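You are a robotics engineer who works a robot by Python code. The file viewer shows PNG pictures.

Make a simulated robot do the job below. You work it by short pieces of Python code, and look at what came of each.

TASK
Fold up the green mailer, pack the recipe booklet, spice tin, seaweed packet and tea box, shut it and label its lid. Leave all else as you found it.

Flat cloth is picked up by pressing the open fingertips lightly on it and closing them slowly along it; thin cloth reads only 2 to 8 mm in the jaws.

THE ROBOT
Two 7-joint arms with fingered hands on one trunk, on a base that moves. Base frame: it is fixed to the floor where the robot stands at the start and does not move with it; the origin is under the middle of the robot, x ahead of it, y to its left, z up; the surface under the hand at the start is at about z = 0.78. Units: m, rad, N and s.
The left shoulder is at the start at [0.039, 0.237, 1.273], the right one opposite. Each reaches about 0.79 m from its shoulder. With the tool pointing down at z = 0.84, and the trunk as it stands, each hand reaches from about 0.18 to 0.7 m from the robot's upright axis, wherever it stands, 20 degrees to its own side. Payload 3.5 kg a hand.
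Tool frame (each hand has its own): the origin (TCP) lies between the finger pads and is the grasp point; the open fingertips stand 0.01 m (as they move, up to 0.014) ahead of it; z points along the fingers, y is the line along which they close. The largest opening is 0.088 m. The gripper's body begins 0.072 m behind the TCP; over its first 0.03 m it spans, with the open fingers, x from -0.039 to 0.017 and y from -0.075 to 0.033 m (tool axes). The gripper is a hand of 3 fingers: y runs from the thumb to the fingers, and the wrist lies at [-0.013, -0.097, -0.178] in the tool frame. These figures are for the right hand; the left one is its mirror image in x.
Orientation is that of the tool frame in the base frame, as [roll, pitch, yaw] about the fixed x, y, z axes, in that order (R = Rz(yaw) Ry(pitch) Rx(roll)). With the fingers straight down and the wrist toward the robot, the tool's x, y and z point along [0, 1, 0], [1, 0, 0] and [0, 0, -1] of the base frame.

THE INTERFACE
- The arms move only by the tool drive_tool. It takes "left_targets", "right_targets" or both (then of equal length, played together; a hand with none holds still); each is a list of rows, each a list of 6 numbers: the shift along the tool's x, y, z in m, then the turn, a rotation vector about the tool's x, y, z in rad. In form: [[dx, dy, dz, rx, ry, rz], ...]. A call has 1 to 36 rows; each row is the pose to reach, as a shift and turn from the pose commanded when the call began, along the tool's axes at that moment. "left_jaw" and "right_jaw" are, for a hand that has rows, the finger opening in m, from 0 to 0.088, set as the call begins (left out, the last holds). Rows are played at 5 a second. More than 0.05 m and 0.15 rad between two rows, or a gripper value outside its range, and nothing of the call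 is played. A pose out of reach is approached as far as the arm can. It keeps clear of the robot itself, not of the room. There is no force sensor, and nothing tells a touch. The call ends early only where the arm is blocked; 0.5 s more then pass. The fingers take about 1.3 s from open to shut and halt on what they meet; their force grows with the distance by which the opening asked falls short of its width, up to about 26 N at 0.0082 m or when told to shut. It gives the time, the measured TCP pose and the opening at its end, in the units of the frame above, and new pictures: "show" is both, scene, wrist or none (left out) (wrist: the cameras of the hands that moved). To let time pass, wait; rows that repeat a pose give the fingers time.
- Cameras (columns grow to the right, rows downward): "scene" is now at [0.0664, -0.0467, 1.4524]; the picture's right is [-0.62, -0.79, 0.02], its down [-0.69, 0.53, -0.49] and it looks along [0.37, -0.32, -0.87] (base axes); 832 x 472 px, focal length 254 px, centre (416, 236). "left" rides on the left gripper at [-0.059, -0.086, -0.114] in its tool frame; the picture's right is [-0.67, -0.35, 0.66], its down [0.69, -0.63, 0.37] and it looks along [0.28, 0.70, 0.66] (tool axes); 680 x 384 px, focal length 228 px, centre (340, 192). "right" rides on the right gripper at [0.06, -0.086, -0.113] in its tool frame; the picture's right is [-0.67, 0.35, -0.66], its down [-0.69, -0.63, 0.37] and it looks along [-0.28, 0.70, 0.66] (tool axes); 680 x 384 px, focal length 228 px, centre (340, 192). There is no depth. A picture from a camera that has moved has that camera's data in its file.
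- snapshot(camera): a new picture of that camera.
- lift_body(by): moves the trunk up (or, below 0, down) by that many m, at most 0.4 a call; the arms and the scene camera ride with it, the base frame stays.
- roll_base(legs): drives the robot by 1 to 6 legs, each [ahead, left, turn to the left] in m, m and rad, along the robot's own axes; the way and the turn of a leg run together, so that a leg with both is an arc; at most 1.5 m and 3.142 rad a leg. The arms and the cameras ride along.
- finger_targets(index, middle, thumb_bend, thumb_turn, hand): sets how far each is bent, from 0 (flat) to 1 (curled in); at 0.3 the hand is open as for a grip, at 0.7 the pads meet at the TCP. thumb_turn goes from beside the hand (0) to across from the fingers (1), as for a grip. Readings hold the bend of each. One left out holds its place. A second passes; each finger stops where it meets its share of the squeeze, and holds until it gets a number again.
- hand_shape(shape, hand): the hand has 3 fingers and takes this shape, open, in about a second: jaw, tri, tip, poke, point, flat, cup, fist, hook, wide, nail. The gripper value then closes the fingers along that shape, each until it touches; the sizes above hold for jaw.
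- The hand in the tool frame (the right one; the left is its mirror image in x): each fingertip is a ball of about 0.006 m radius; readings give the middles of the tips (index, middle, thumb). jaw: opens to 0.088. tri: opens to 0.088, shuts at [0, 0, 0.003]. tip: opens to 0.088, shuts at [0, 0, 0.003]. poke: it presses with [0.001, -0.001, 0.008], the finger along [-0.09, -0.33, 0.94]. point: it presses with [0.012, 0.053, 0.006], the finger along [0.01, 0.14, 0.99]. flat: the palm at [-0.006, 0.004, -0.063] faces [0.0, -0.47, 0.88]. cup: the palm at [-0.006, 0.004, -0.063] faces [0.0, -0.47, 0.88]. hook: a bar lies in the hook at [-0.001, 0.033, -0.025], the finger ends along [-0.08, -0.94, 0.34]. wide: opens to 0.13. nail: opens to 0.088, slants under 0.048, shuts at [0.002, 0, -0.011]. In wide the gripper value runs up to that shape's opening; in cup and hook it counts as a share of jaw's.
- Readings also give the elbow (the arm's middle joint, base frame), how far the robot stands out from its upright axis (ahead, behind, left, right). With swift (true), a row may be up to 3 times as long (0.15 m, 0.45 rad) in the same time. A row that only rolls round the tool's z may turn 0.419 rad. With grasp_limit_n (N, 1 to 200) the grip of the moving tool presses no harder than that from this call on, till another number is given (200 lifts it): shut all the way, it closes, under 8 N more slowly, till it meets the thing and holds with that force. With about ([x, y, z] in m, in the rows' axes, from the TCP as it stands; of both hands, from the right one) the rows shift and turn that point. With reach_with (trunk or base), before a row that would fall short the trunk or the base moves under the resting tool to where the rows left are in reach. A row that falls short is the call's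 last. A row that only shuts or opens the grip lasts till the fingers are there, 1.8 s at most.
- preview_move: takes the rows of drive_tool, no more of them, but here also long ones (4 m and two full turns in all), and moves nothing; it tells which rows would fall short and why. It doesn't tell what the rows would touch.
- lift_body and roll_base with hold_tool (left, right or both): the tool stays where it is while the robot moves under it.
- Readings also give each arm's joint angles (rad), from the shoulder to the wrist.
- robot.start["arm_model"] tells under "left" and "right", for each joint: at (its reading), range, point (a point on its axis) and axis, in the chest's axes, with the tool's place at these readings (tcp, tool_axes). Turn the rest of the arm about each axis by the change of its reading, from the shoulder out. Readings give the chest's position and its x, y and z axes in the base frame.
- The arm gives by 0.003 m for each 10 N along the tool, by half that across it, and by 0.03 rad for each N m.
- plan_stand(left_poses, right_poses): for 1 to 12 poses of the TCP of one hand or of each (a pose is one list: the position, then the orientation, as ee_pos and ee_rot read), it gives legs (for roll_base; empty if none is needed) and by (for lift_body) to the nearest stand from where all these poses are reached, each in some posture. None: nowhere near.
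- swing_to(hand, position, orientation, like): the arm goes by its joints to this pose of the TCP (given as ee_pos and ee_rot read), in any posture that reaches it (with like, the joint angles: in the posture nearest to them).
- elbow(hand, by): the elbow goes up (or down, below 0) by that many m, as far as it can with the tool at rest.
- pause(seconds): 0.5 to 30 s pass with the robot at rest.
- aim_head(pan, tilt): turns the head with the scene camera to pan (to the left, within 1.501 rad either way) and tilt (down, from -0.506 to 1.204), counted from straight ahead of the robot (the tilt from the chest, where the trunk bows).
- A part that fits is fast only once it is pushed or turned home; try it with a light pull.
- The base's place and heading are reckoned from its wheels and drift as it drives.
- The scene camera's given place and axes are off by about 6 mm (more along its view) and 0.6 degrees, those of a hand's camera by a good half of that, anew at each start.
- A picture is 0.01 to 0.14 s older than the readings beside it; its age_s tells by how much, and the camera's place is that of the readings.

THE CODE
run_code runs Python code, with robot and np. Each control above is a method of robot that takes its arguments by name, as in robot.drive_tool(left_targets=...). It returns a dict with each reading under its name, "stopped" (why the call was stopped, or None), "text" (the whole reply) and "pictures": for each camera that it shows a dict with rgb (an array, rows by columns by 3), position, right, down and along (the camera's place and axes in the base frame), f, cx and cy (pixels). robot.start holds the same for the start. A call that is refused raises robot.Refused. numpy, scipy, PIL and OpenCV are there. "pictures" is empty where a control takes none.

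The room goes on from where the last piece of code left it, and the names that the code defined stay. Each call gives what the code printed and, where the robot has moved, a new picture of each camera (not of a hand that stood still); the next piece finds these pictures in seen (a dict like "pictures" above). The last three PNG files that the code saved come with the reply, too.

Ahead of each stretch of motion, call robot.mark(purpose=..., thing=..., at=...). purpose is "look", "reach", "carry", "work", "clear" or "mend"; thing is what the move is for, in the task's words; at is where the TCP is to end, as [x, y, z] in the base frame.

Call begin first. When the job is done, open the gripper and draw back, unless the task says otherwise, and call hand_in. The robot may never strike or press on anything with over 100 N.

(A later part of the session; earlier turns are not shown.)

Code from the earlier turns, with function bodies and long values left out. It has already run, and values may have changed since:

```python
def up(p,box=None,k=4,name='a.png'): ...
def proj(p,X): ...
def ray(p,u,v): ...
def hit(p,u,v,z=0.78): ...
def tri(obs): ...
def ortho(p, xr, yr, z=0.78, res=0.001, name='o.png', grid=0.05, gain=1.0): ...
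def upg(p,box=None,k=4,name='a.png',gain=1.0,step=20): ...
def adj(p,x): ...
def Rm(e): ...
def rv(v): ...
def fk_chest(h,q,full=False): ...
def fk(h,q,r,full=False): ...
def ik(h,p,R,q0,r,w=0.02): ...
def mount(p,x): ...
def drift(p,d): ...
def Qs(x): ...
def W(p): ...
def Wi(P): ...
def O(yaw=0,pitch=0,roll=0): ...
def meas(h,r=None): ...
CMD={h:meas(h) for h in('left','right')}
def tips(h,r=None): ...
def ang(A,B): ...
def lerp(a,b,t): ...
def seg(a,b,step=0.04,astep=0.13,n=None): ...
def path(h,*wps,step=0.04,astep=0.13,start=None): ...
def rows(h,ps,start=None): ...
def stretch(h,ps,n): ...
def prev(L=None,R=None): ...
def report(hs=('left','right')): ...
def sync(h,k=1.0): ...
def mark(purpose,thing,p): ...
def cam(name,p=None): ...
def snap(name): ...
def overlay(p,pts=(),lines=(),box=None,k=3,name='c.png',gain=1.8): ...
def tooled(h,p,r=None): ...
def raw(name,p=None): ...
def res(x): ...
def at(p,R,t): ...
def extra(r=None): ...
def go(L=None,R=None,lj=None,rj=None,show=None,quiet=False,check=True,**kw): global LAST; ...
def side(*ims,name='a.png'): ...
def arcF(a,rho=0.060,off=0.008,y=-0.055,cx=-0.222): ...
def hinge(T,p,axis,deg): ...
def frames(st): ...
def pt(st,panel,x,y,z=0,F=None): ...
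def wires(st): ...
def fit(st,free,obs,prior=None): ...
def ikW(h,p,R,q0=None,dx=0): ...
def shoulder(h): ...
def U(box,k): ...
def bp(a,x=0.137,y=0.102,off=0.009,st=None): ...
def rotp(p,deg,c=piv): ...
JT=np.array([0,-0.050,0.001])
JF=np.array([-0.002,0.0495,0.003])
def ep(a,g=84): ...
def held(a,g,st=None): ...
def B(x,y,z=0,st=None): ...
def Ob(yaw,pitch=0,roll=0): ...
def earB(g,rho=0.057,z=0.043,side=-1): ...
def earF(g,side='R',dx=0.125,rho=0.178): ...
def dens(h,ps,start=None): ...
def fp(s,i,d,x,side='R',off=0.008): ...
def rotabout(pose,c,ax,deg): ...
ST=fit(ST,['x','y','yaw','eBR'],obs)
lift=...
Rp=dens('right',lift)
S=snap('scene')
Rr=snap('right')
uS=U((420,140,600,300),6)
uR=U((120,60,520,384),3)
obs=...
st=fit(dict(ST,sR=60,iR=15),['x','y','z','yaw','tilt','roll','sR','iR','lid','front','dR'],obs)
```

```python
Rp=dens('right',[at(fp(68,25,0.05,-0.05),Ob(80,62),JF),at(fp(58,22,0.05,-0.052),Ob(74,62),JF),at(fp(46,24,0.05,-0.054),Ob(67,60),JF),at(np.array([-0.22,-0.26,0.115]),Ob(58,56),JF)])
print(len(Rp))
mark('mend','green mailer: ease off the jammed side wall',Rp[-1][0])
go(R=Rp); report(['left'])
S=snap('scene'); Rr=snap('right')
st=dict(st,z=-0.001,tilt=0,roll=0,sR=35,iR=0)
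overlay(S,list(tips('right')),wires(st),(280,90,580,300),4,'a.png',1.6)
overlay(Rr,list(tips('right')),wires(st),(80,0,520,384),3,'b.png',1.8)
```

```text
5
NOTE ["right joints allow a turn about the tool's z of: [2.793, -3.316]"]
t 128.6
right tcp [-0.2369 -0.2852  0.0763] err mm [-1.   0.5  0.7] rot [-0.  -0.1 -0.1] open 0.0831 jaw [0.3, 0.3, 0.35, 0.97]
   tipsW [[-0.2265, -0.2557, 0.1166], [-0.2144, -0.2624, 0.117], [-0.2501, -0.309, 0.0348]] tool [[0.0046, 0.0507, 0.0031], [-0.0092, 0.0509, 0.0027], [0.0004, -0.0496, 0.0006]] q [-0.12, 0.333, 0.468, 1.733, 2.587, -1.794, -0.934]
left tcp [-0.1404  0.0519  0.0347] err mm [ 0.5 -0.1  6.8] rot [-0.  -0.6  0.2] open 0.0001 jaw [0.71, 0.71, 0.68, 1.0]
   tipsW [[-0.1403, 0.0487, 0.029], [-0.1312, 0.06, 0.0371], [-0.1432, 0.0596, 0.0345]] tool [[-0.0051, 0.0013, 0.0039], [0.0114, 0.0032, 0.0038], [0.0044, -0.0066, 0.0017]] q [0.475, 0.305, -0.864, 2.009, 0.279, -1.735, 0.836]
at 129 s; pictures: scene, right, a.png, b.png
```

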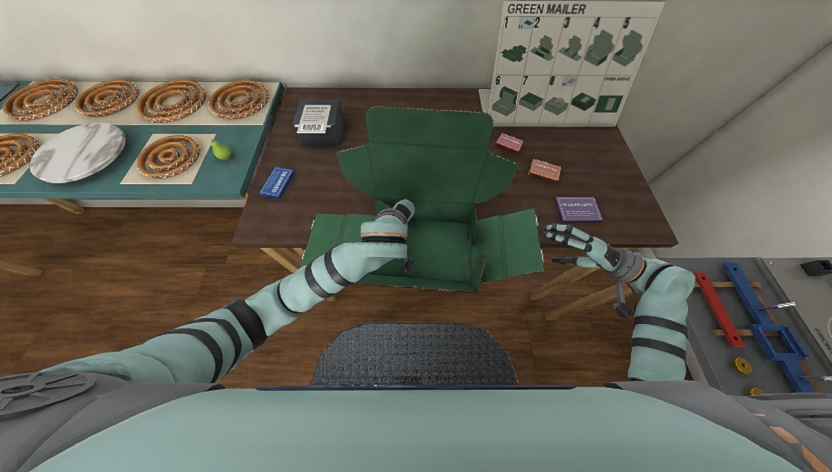

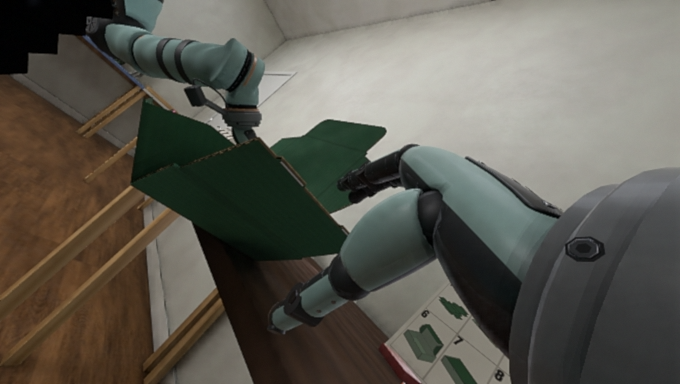

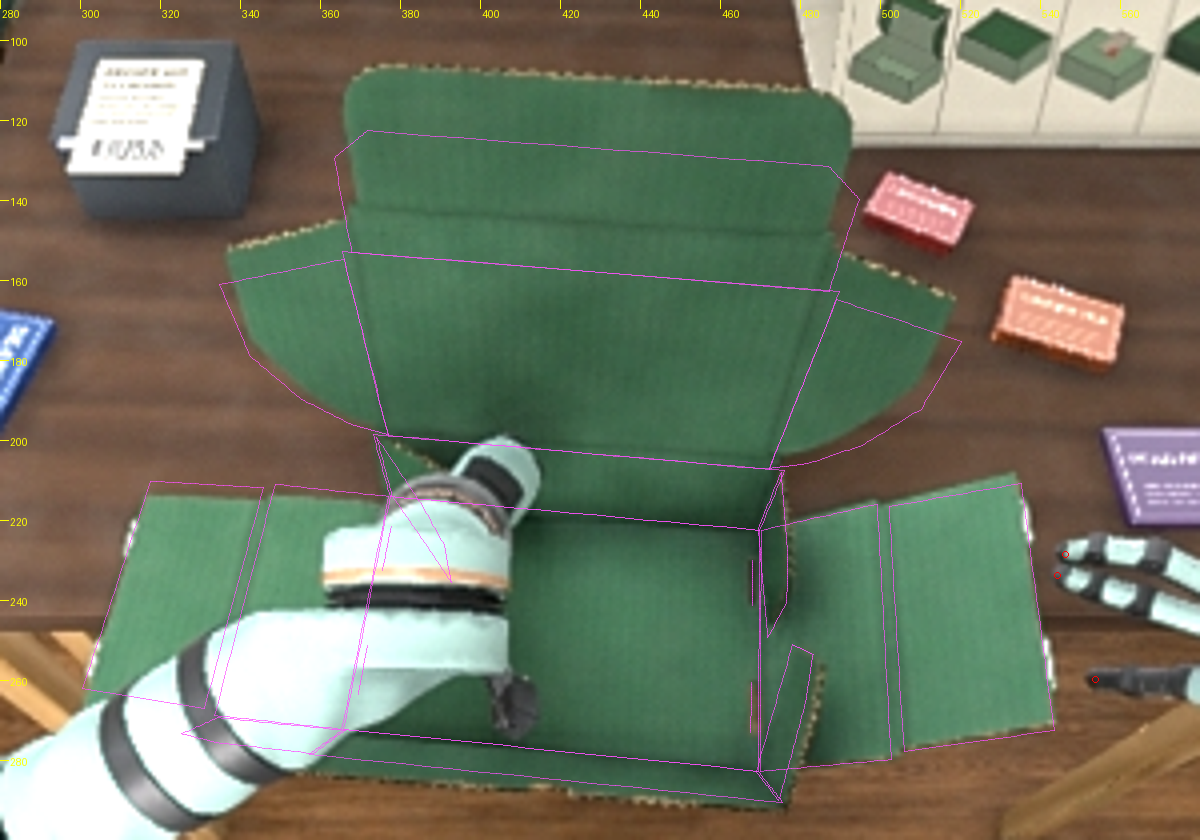

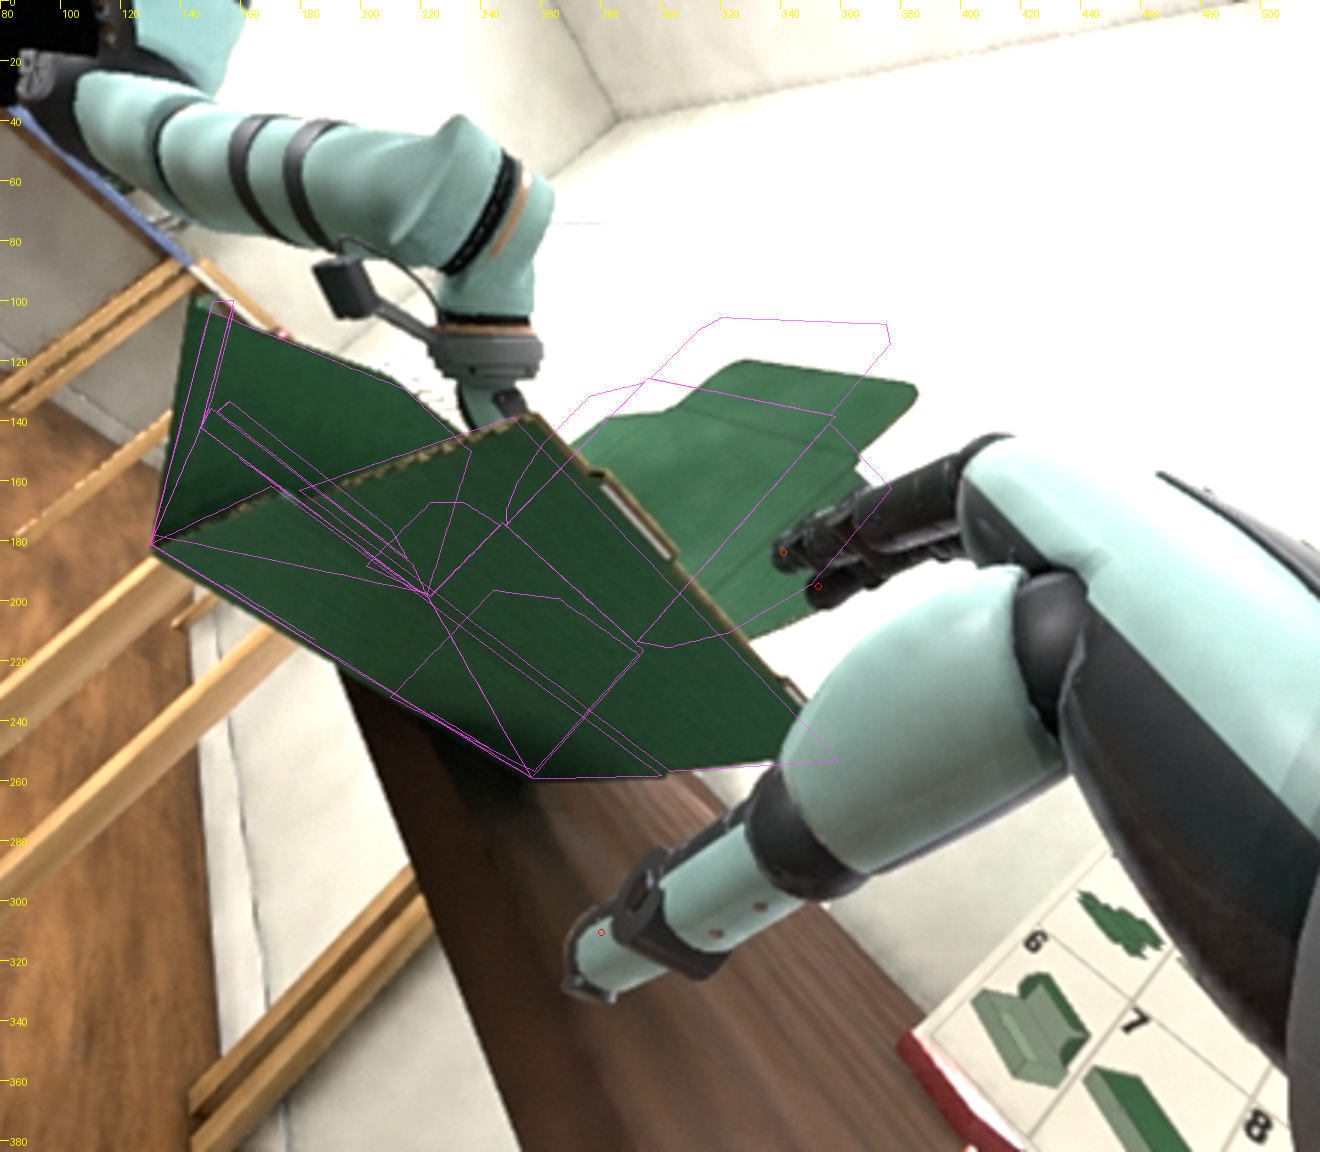

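```python
Lc=snap('left')
uS=U((280,90,580,300),4); uR=U((80,0,520,384),3)
obs=[(S,uS(1016,474),'iR',0.073,-0.279),(S,uS(1054,724),'iR',-0.073,-0.279),(S,uS(787,808),'front',-0.1547,-0.1215),(S,uS(955,298),'dR',0.278,-0.178),(S,uS(228,248),'dL',0.278,0.178),
 (S,uS(148,495),'iL',0.073,0.279),(S,uS(878,502),'sR',0.0807,-0.198),(S,uS(784,456),'back',0.1547,-0.1215),(S,uS(834,234),'lid',0.308,-0.1125),
 (Rr,uR(536,414),'iR',-0.073,-0.279),(Rr,uR(150,546),'sR',-0.0807,-0.1225),(Rr,uR(532,780),'sR',0.0807,-0.1225),(Rr,uR(858,458),'lid',0.308,-0.1125),(Rr,uR(192,296),'front',-0.1547,-0.1215)]
st=fit(st,['x','y','z','yaw','tilt','roll','sR','iR','back','lid','front'],obs)
overlay(S,list(tips('right')),wires(st),(280,90,580,300),4,'a.png',1.6)
overlay(Lc,list(tips('left')),wires(st),None,2,'b.png',1.5)
```

```text
{'x': -0.2025, 'y': -0.0087, 'z': -0.0008, 'yaw': -4.7472, 'tilt': -0.1743, 'roll': -0.0648, 'sR': 33.3747, 'iR': 6.7541, 'back': 84.1815, 'lid': -0.1559, 'front': 57.9261} res [ 0.4  0.2  0.4 -0.3  0.4  0.8 -0.4 -0.6  0.1  1.  -0.4 -1.  -0.2  0.3 -0.3 -0.  -0.   1.4 -0.2 -0.2  0.3  0.3  0.4 -0.9  0.3  1.1  0.2  0.1]
at 129 s; pictures: a.png, b.png
```

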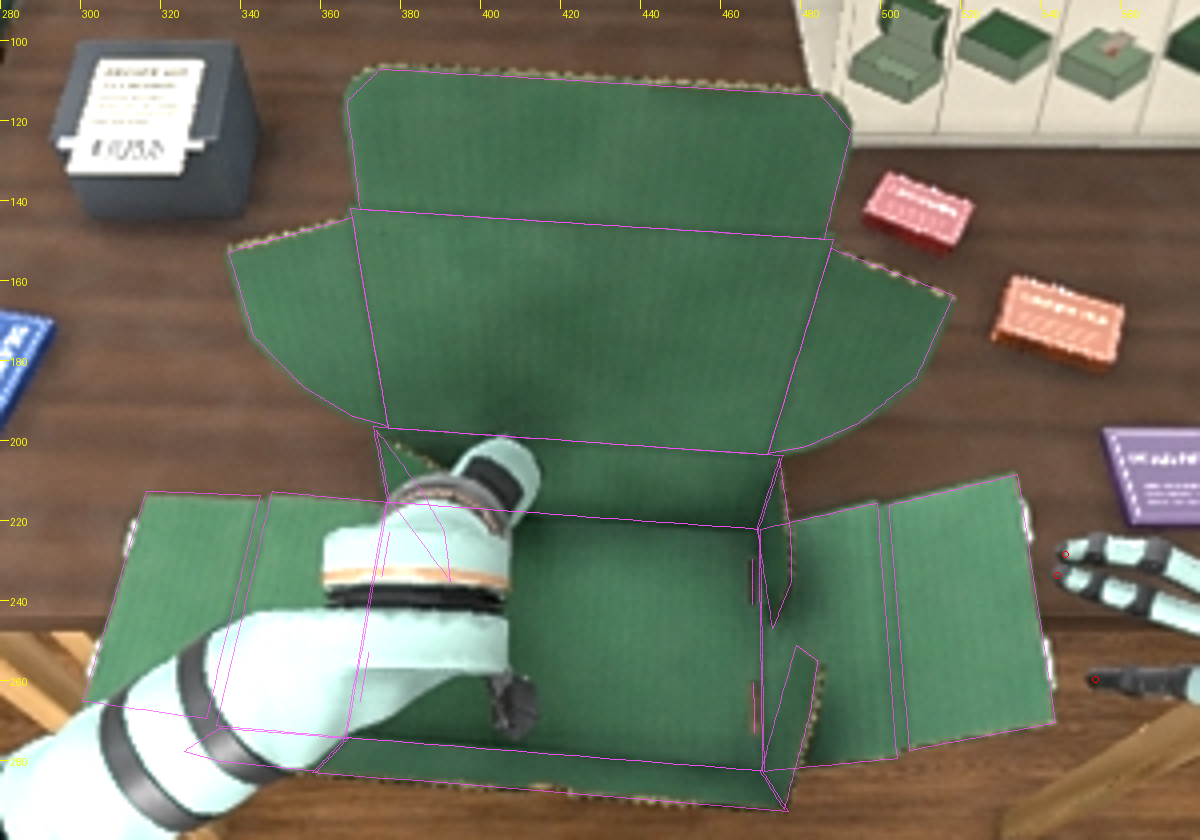

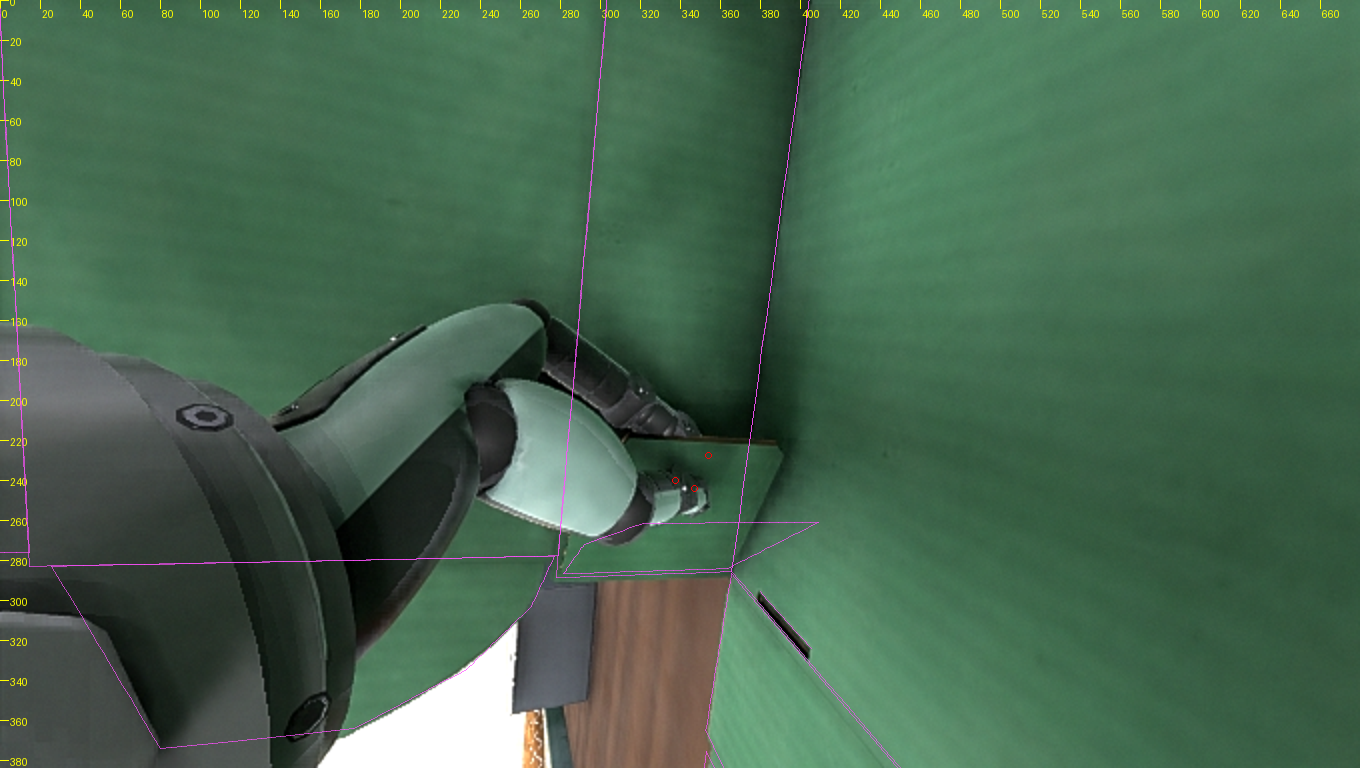

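```python
ST=dict(st,z=-0.001,tilt=0,roll=0,eBL=158,eFR=82,lid=0)
seq=[at(B(-0.008,-0.272,0.082),Ob(72,58),JF),at(B(-0.005,-0.250,0.060),Ob(76,60),JF)]+[at(fp(s,i,d,x),Ob(y,p),JF) for s,i,d,x,y,p in [(36,10,0.05,-0.003,80,60),(50,17,0.05,0,84,59),(62,22,0.05,0,87,58),(70,25,0.05,0,89,57)]]
Rp=dens('right',seq); print(len(Rp))
for p,R in Rp: print(np.round(p+R@JF,3),np.round(p+R@JT,3),np.round(p+R@[-0.013,-0.097,-0.178],3))
print(prev(R=Rp))
mark('work','green mailer: right side wall',Rp[-1][0])
go(R=Rp); report(['left'])
S=snap('scene'); Rr=snap('right')
st=dict(ST,sR=70,iR=25)
overlay(S,list(tips('right')),wires(st),(420,140,600,300),6,'a.png',1.6)
overlay(Rr,list(tips('right')),wires(st),(120,60,520,384),3,'b.png',1.8)
```

```text
6
[-0.233 -0.279  0.081] [-0.256 -0.329 -0.002] [-0.312 -0.497  0.053]
[-0.228 -0.257  0.059] [-0.247 -0.306 -0.026] [-0.292 -0.479  0.023]
[-0.224 -0.237  0.078] [-0.24  -0.286 -0.007] [-0.272 -0.462  0.042]
[-0.219 -0.21   0.106] [-0.231 -0.261  0.021] [-0.251 -0.438  0.073]
[-0.217 -0.181  0.121] [-0.226 -0.235  0.038] [-0.237 -0.412  0.093]
[-0.215 -0.161  0.127] [-0.223 -0.216  0.045] [-0.227 -0.393  0.103]
every row is in reach
right fingertips at the last pose, as now bent (base frame): [[0.13, -0.468, 0.912], [0.144, -0.47, 0.912], [0.123, -0.523, 0.828]]
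NOTE ["right joints allow a turn about the tool's z of: [2.967, -0.349]"]
t 130.3
right tcp [-0.2202 -0.1921  0.0877] err mm [-0.2 -1.9  0.2] rot [ 0.  -0.3 -0.1] open 0.0828 jaw [0.3, 0.3, 0.35, 0.97]
   tipsW [[-0.222, -0.1615, 0.1285], [-0.209, -0.1644, 0.1272], [-0.2231, -0.2184, 0.0458]] tool [[0.0046, 0.0507, 0.0031], [-0.0086, 0.0487, 0.0026], [0.0004, -0.0496, 0.0006]] q [0.08, 0.379, 0.192, 1.672, 2.646, -1.923, -0.836]
left tcp [-0.1401  0.052   0.0344] err mm [ 0.8 -0.1  6.5] rot [-0.1 -0.4  0.3] open 0.0001 jaw [0.7, 0.71, 0.68, 1.0]
   tipsW [[-0.1395, 0.0479, 0.0286], [-0.1319, 0.0584, 0.0359], [-0.1429, 0.0596, 0.0342]] tool [[-0.0055, 0.0021, 0.0039], [0.0093, 0.0032, 0.0037], [0.0044, -0.0066, 0.0017]] q [0.473, 0.305, -0.864, 2.005, 0.278, -1.735, 0.838]
at 130 s; pictures: scene, right, a.png, b.png
```

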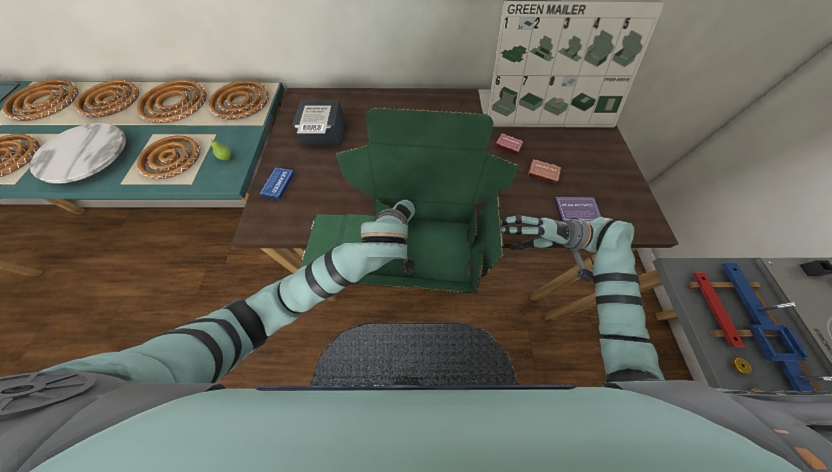

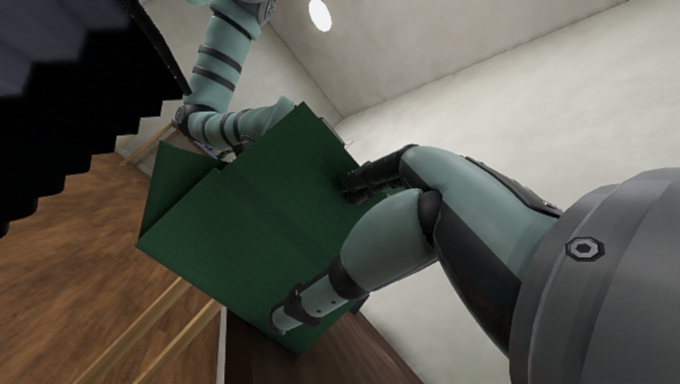

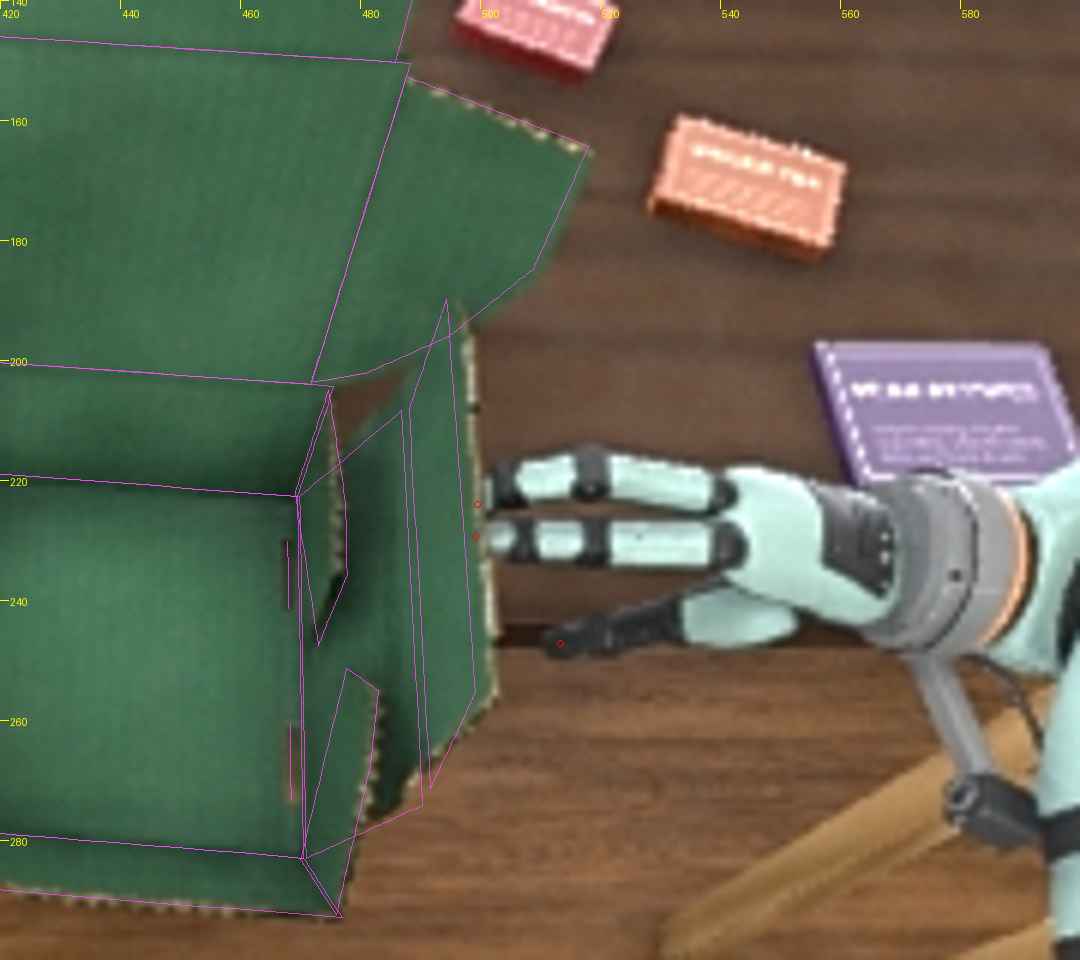

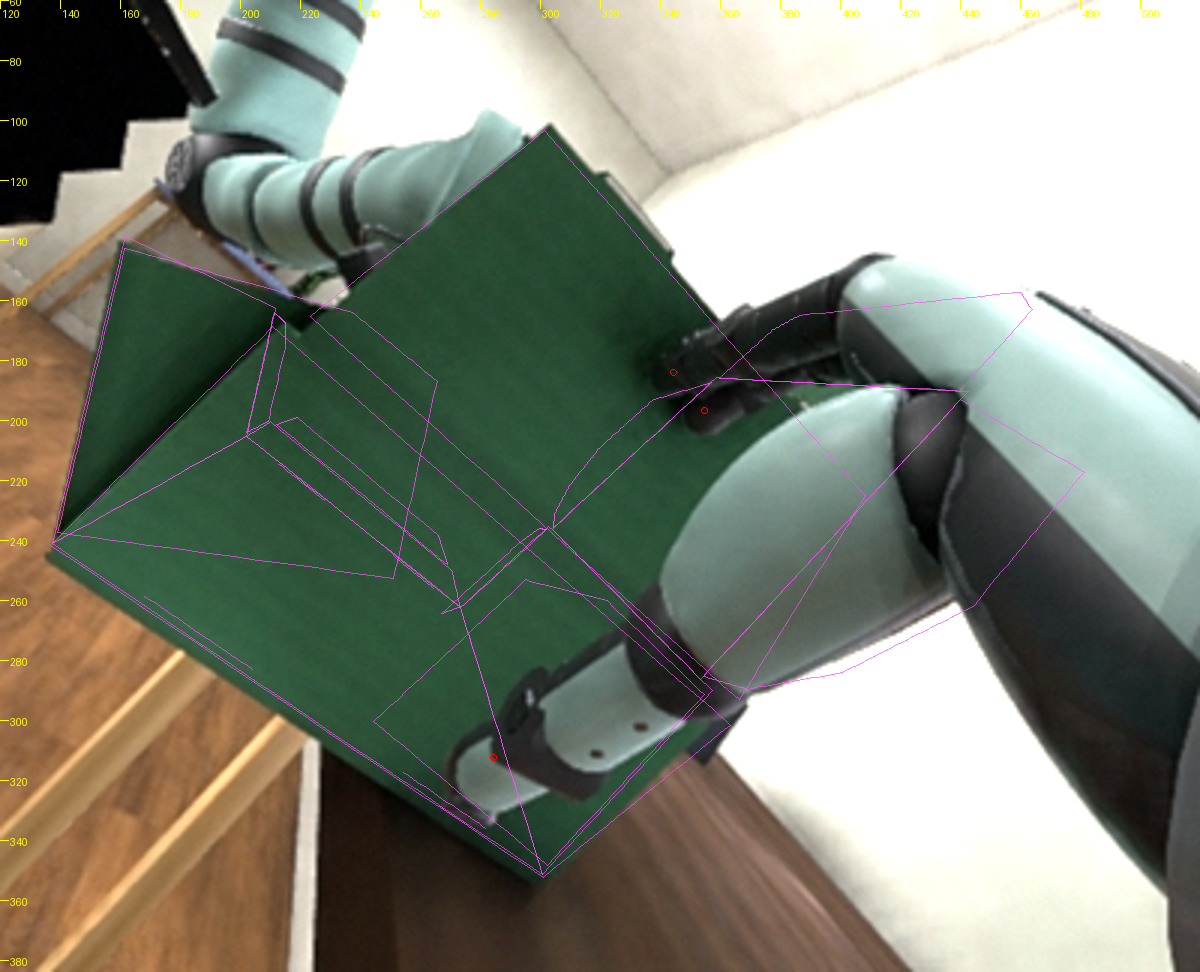

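```python
seq=[at(fp(s,i,d,0),Ob(y,p),JF) for s,i,d,y,p in [(80,27,0.05,90,56),(89,33,0.05,90,55),(90,50,0.05,90,54),(90,68,0.049,90,52)]]
Rp=dens('right',seq); print(len(Rp))
for p,R in Rp: print(np.round(p+R@JF,3),np.round(p+R@JT,3))
mark('work','green mailer: right side wall',Rp[-1][0])
go(R=Rp); report(['left'])
S=snap('scene'); Rr=snap('right')
st=dict(ST,sR=90,iR=68)
overlay(S,list(tips('right')),wires(st),(400,160,560,310),6,'a.png',1.6)
overlay(Rr,list(tips('right')),wires(st),(120,60,520,384),3,'b.png',1.8)
```

```text
4
[-0.213 -0.136  0.13 ] [-0.22  -0.193  0.049]
[-0.211 -0.111  0.128] [-0.218 -0.169  0.048]
[-0.21  -0.095  0.119] [-0.217 -0.155  0.04 ]
[-0.209 -0.085  0.106] [-0.216 -0.147  0.029]
NOTE ["right joints allow a turn about the tool's z of: [2.094, -3.316]"]
t 131.6
right tcp [-0.2126 -0.1175  0.0691] err mm [ 0.9 -0.4  0.2] rot [ 0.3 -0.3 -0.1] open 0.0828 jaw [0.29, 0.29, 0.34, 0.97]
   tipsW [[-0.2145, -0.0838, 0.1073], [-0.2003, -0.0842, 0.1086], [-0.2154, -0.1472, 0.0295]] tool [[0.0046, 0.0507, 0.0031], [-0.0096, 0.0521, 0.003], [0.0004, -0.0496, 0.0006]] q [0.11, 0.23, 0.101, 1.735, 2.361, -1.836, -0.829]
left tcp [-0.1402  0.0521  0.0344] err mm [ 0.7 -0.   6.5] rot [-0.1 -0.4  0.3] open 0.0001 jaw [0.7, 0.71, 0.68, 1.0]
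   tipsW [[-0.1396, 0.048, 0.0286], [-0.132, 0.0585, 0.0359], [-0.143, 0.0597, 0.0342]] tool [[-0.0055, 0.0021, 0.0039], [0.0093, 0.0032, 0.0037], [0.0044, -0.0066, 0.0017]] q [0.473, 0.305, -0.864, 2.005, 0.278, -1.735, 0.838]
at 132 s; pictures: scene, right, a.png, b.png
```

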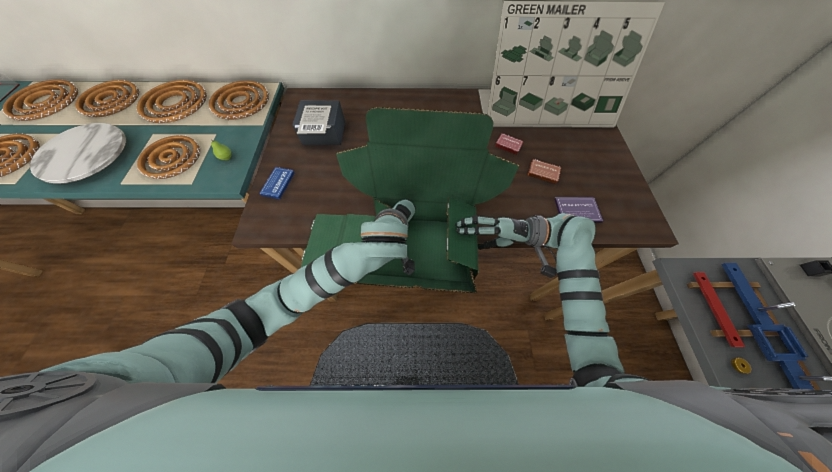

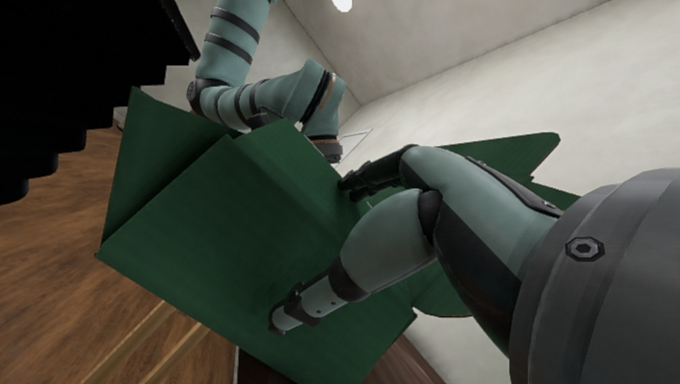

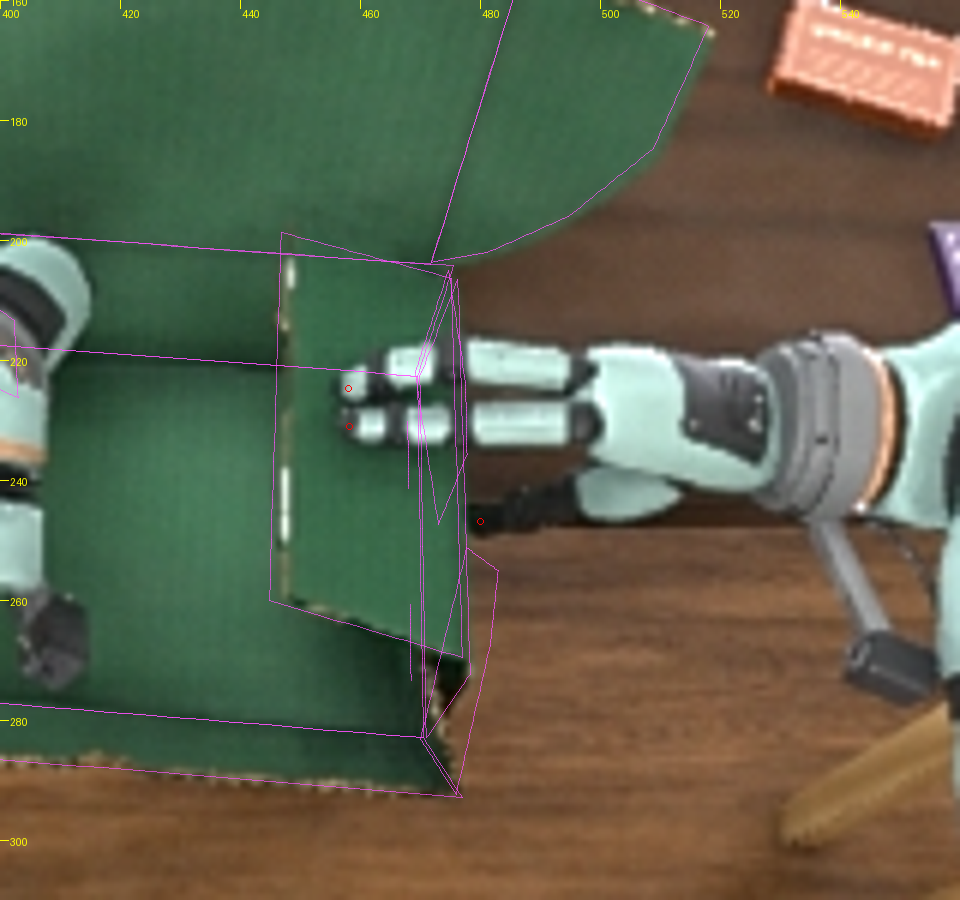

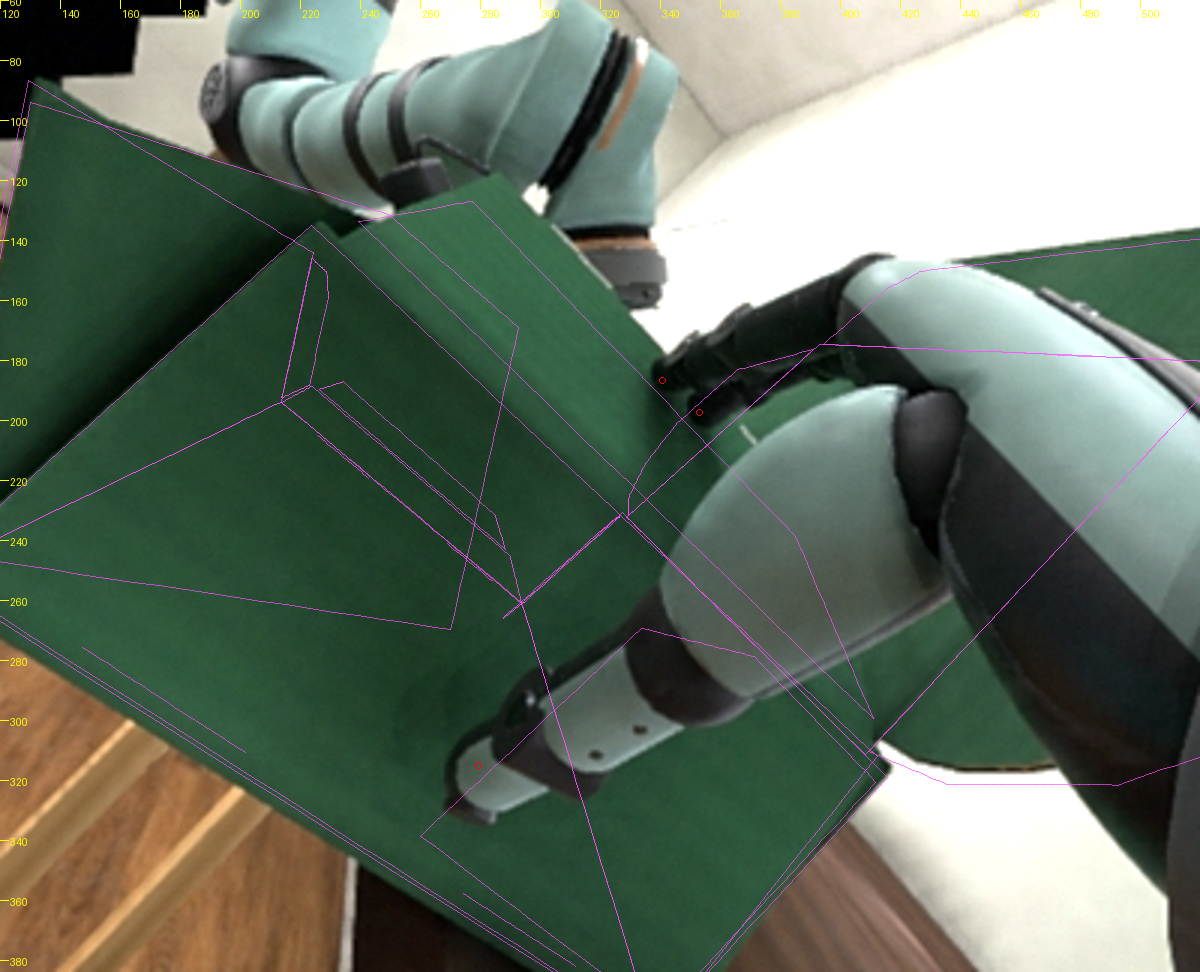

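```python
def rollpose(i,d,zt,side='R',x=0,slack=0.002,st=None):
    sg=1 if side=='L' else -1
    F=fp(90,i,d,x,side); T=B(x,sg*(0.1225+0.008+slack),zt)
    v=F-T; D=np.linalg.norm(v); pit=np.degrees(np.arcsin(v[2]/D)); R=Ob(-sg*90,pit)
    return ((F+T)/2-R@np.array([-0.002*(-sg),0,0.002]),R),D-0.012
ps=[rollpose(*a) for a in [(83,0.047,0.030),(98,0.044,0.031),(112,0.042,0.032)]]
print([round(w,4) for _,w in ps])
Rp=dens('right',[p for p,_ in ps]); print(len(Rp))
go(R=Rp,rj=round(ps[-1][1],4)); report(['left'])
S=snap('scene'); Rr=snap('right')
st=dict(ST,sR=90,iR=112)
overlay(S,list(tips('right')),wires(st),(400,160,560,310),6,'a.png',1.6)
overlay(Rr,list(tips('right')),wires(st),(60,20,520,384),2.6,'b.png',1.8)
```

```text
[np.float64(0.0762), np.float64(0.0667), np.float64(0.0577)]
3
NOTE ["right joints allow a turn about the tool's z of: [1.396, -3.491]"]
t 132.7
right tcp [-0.2142 -0.1126  0.0562] err mm [-1.   0.4  4. ] rot [ 0.6 -0.5 -0.1] open 0.0636 jaw [0.37, 0.35, 0.45, 0.99]
   tipsW [[-0.2158, -0.0755, 0.0786], [-0.2023, -0.0743, 0.0789], [-0.2162, -0.1378, 0.0353]] tool [[0.0045, 0.043, 0.0025], [-0.0088, 0.045, 0.0037], [0.0001, -0.0327, 0.0027]] q [0.133, 0.293, 0.014, 1.881, 2.066, -1.787, -0.667]
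left tcp [-0.1404  0.0524  0.0344] err mm [0.5 0.4 6.5] rot [-0.1 -0.5  0.2] open 0.0001 jaw [0.71, 0.71, 0.68, 1.0]
   tipsW [[-0.1399, 0.0484, 0.0286], [-0.1323, 0.0589, 0.0359], [-0.144, 0.0602, 0.0351]] tool [[-0.0055, 0.0021, 0.0039], [0.0093, 0.0032, 0.0037], [0.0046, -0.0072, 0.0007]] q [0.473, 0.305, -0.864, 2.005, 0.279, -1.733, 0.838]
at 133 s; pictures: scene, right, a.png, b.png
```

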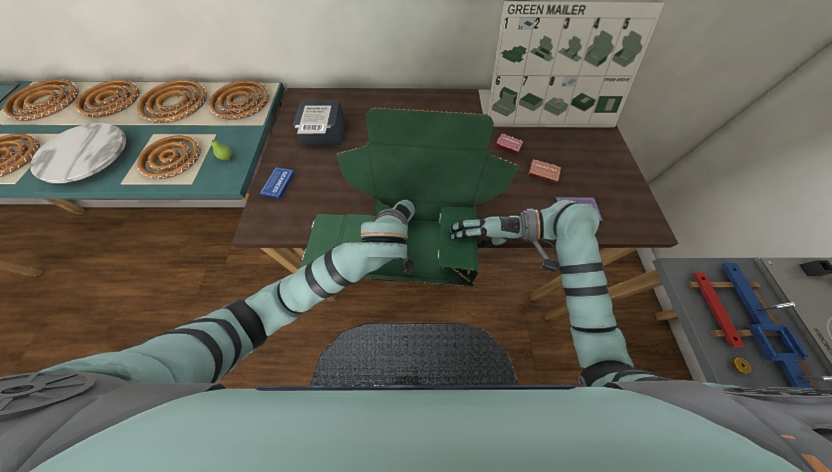

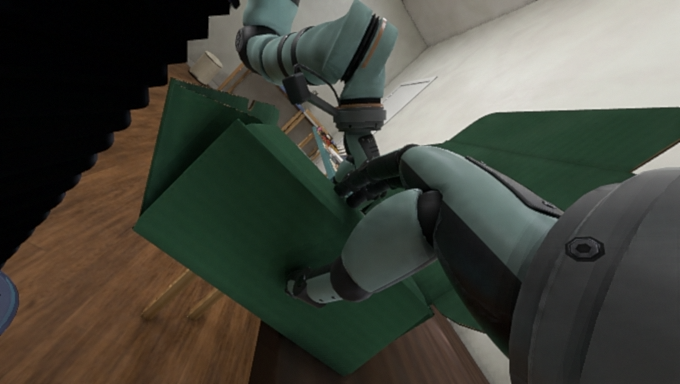

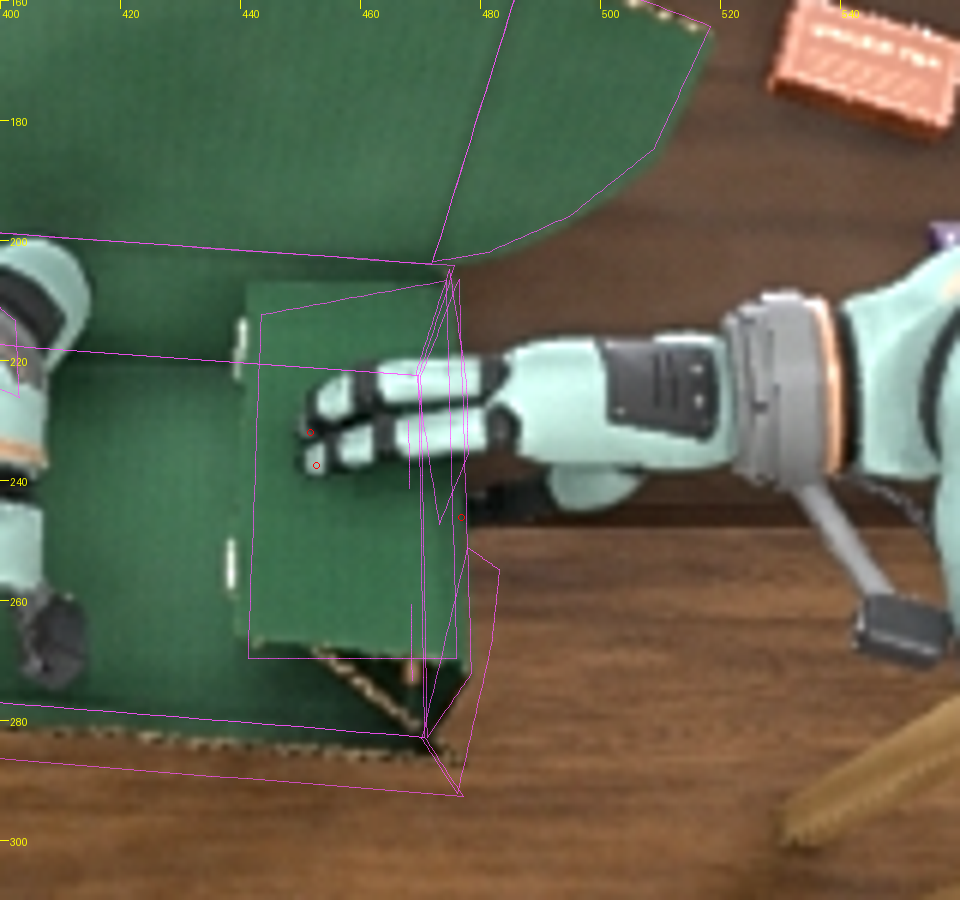

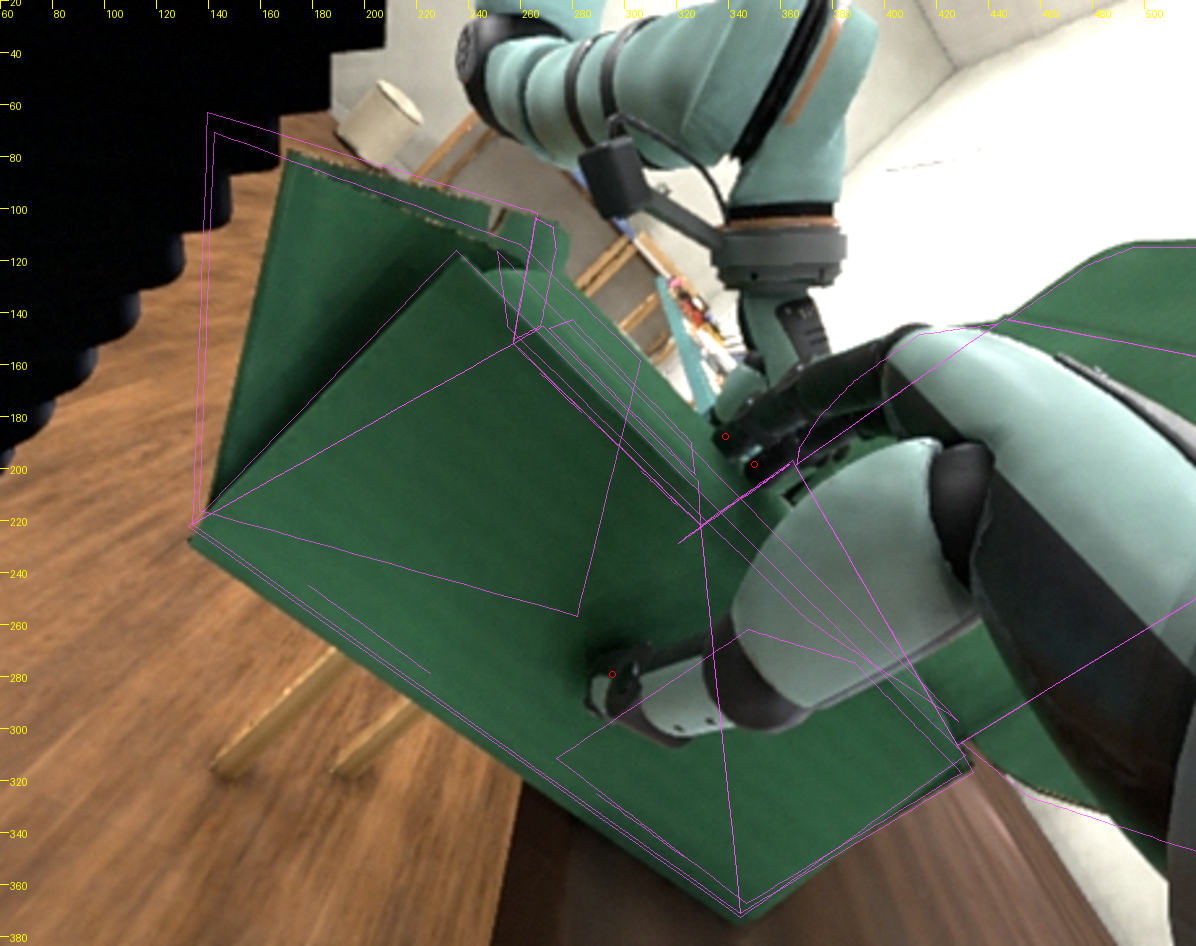

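```python
c=meas('left')[0]
def mv(pose,t,dz=0):
    p,R=rotabout(pose,c,[0,0,1],10*t); return (p+np.array([0.005*t,0,dz]),R)
Lp=[mv(CMD['left'],t,0.0035) for t in (0.15,0.5,0.8,1)]; Rp=[mv(CMD['right'],t) for t in (0.15,0.5,0.8,1)]
mark('mend','green mailer: swing it back over the table',Rp[-1][0])
go(L=Lp,R=Rp)
S=snap('scene'); Rr=snap('right'); Lc=snap('left')
pc=mv((B(0,0,0),np.eye(3)),1)[0]
st=dict(ST,sR=90,iR=100,x=pc[0],y=pc[1],yaw=ST['yaw']+10,front=70,eFR=130)
overlay(S,list(tips('right')),wires(st),(280,90,580,300),4,'a.png',1.6)
overlay(Rr,list(tips('right')),wires(st),(60,20,520,384),2.6,'b.png',1.8)
overlay(Lc,list(tips('left')),wires(st),None,2,'c.png',1.5)
```

```text
NOTE ["left joints allow a turn about the tool's z of: [3.665, -0.698]", "right joints allow a turn about the tool's z of: [2.269, -3.316]"]
t 134.1
left tcp [-0.1355  0.0536  0.0338] err mm [0.3 1.6 2.4] rot [ 0.  -0.4 -0.2] open 0.0001 jaw [0.71, 0.7, 0.68, 1.0]
   tipsW [[-0.1352, 0.0498, 0.0287], [-0.1273, 0.0614, 0.0345], [-0.1392, 0.0593, 0.0344]] tool [[-0.0054, 0.0013, 0.0031], [0.0094, 0.0042, 0.0047], [0.0038, -0.0056, 0.0006]] q [0.456, 0.187, -0.822, 1.936, 0.199, -1.855, 0.932]
right tcp [-0.1789 -0.1226  0.0538] err mm [-0.6  0.5  1.6] rot [ 0.5 -0.4  0.2] open 0.0663 jaw [0.36, 0.35, 0.43, 0.99]
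   tipsW [[-0.1886, -0.086, 0.0761], [-0.1741, -0.0828, 0.0764], [-0.1764, -0.1479, 0.033]] tool [[0.006, 0.0434, 0.0028], [-0.0088, 0.045, 0.0037], [0.0001, -0.0327, 0.0027]] q [0.333, 0.374, -0.033, 1.628, 2.26, -1.937, -0.707]
at 134 s; pictures: scene, right, left, a.png, b.png, c.png
```

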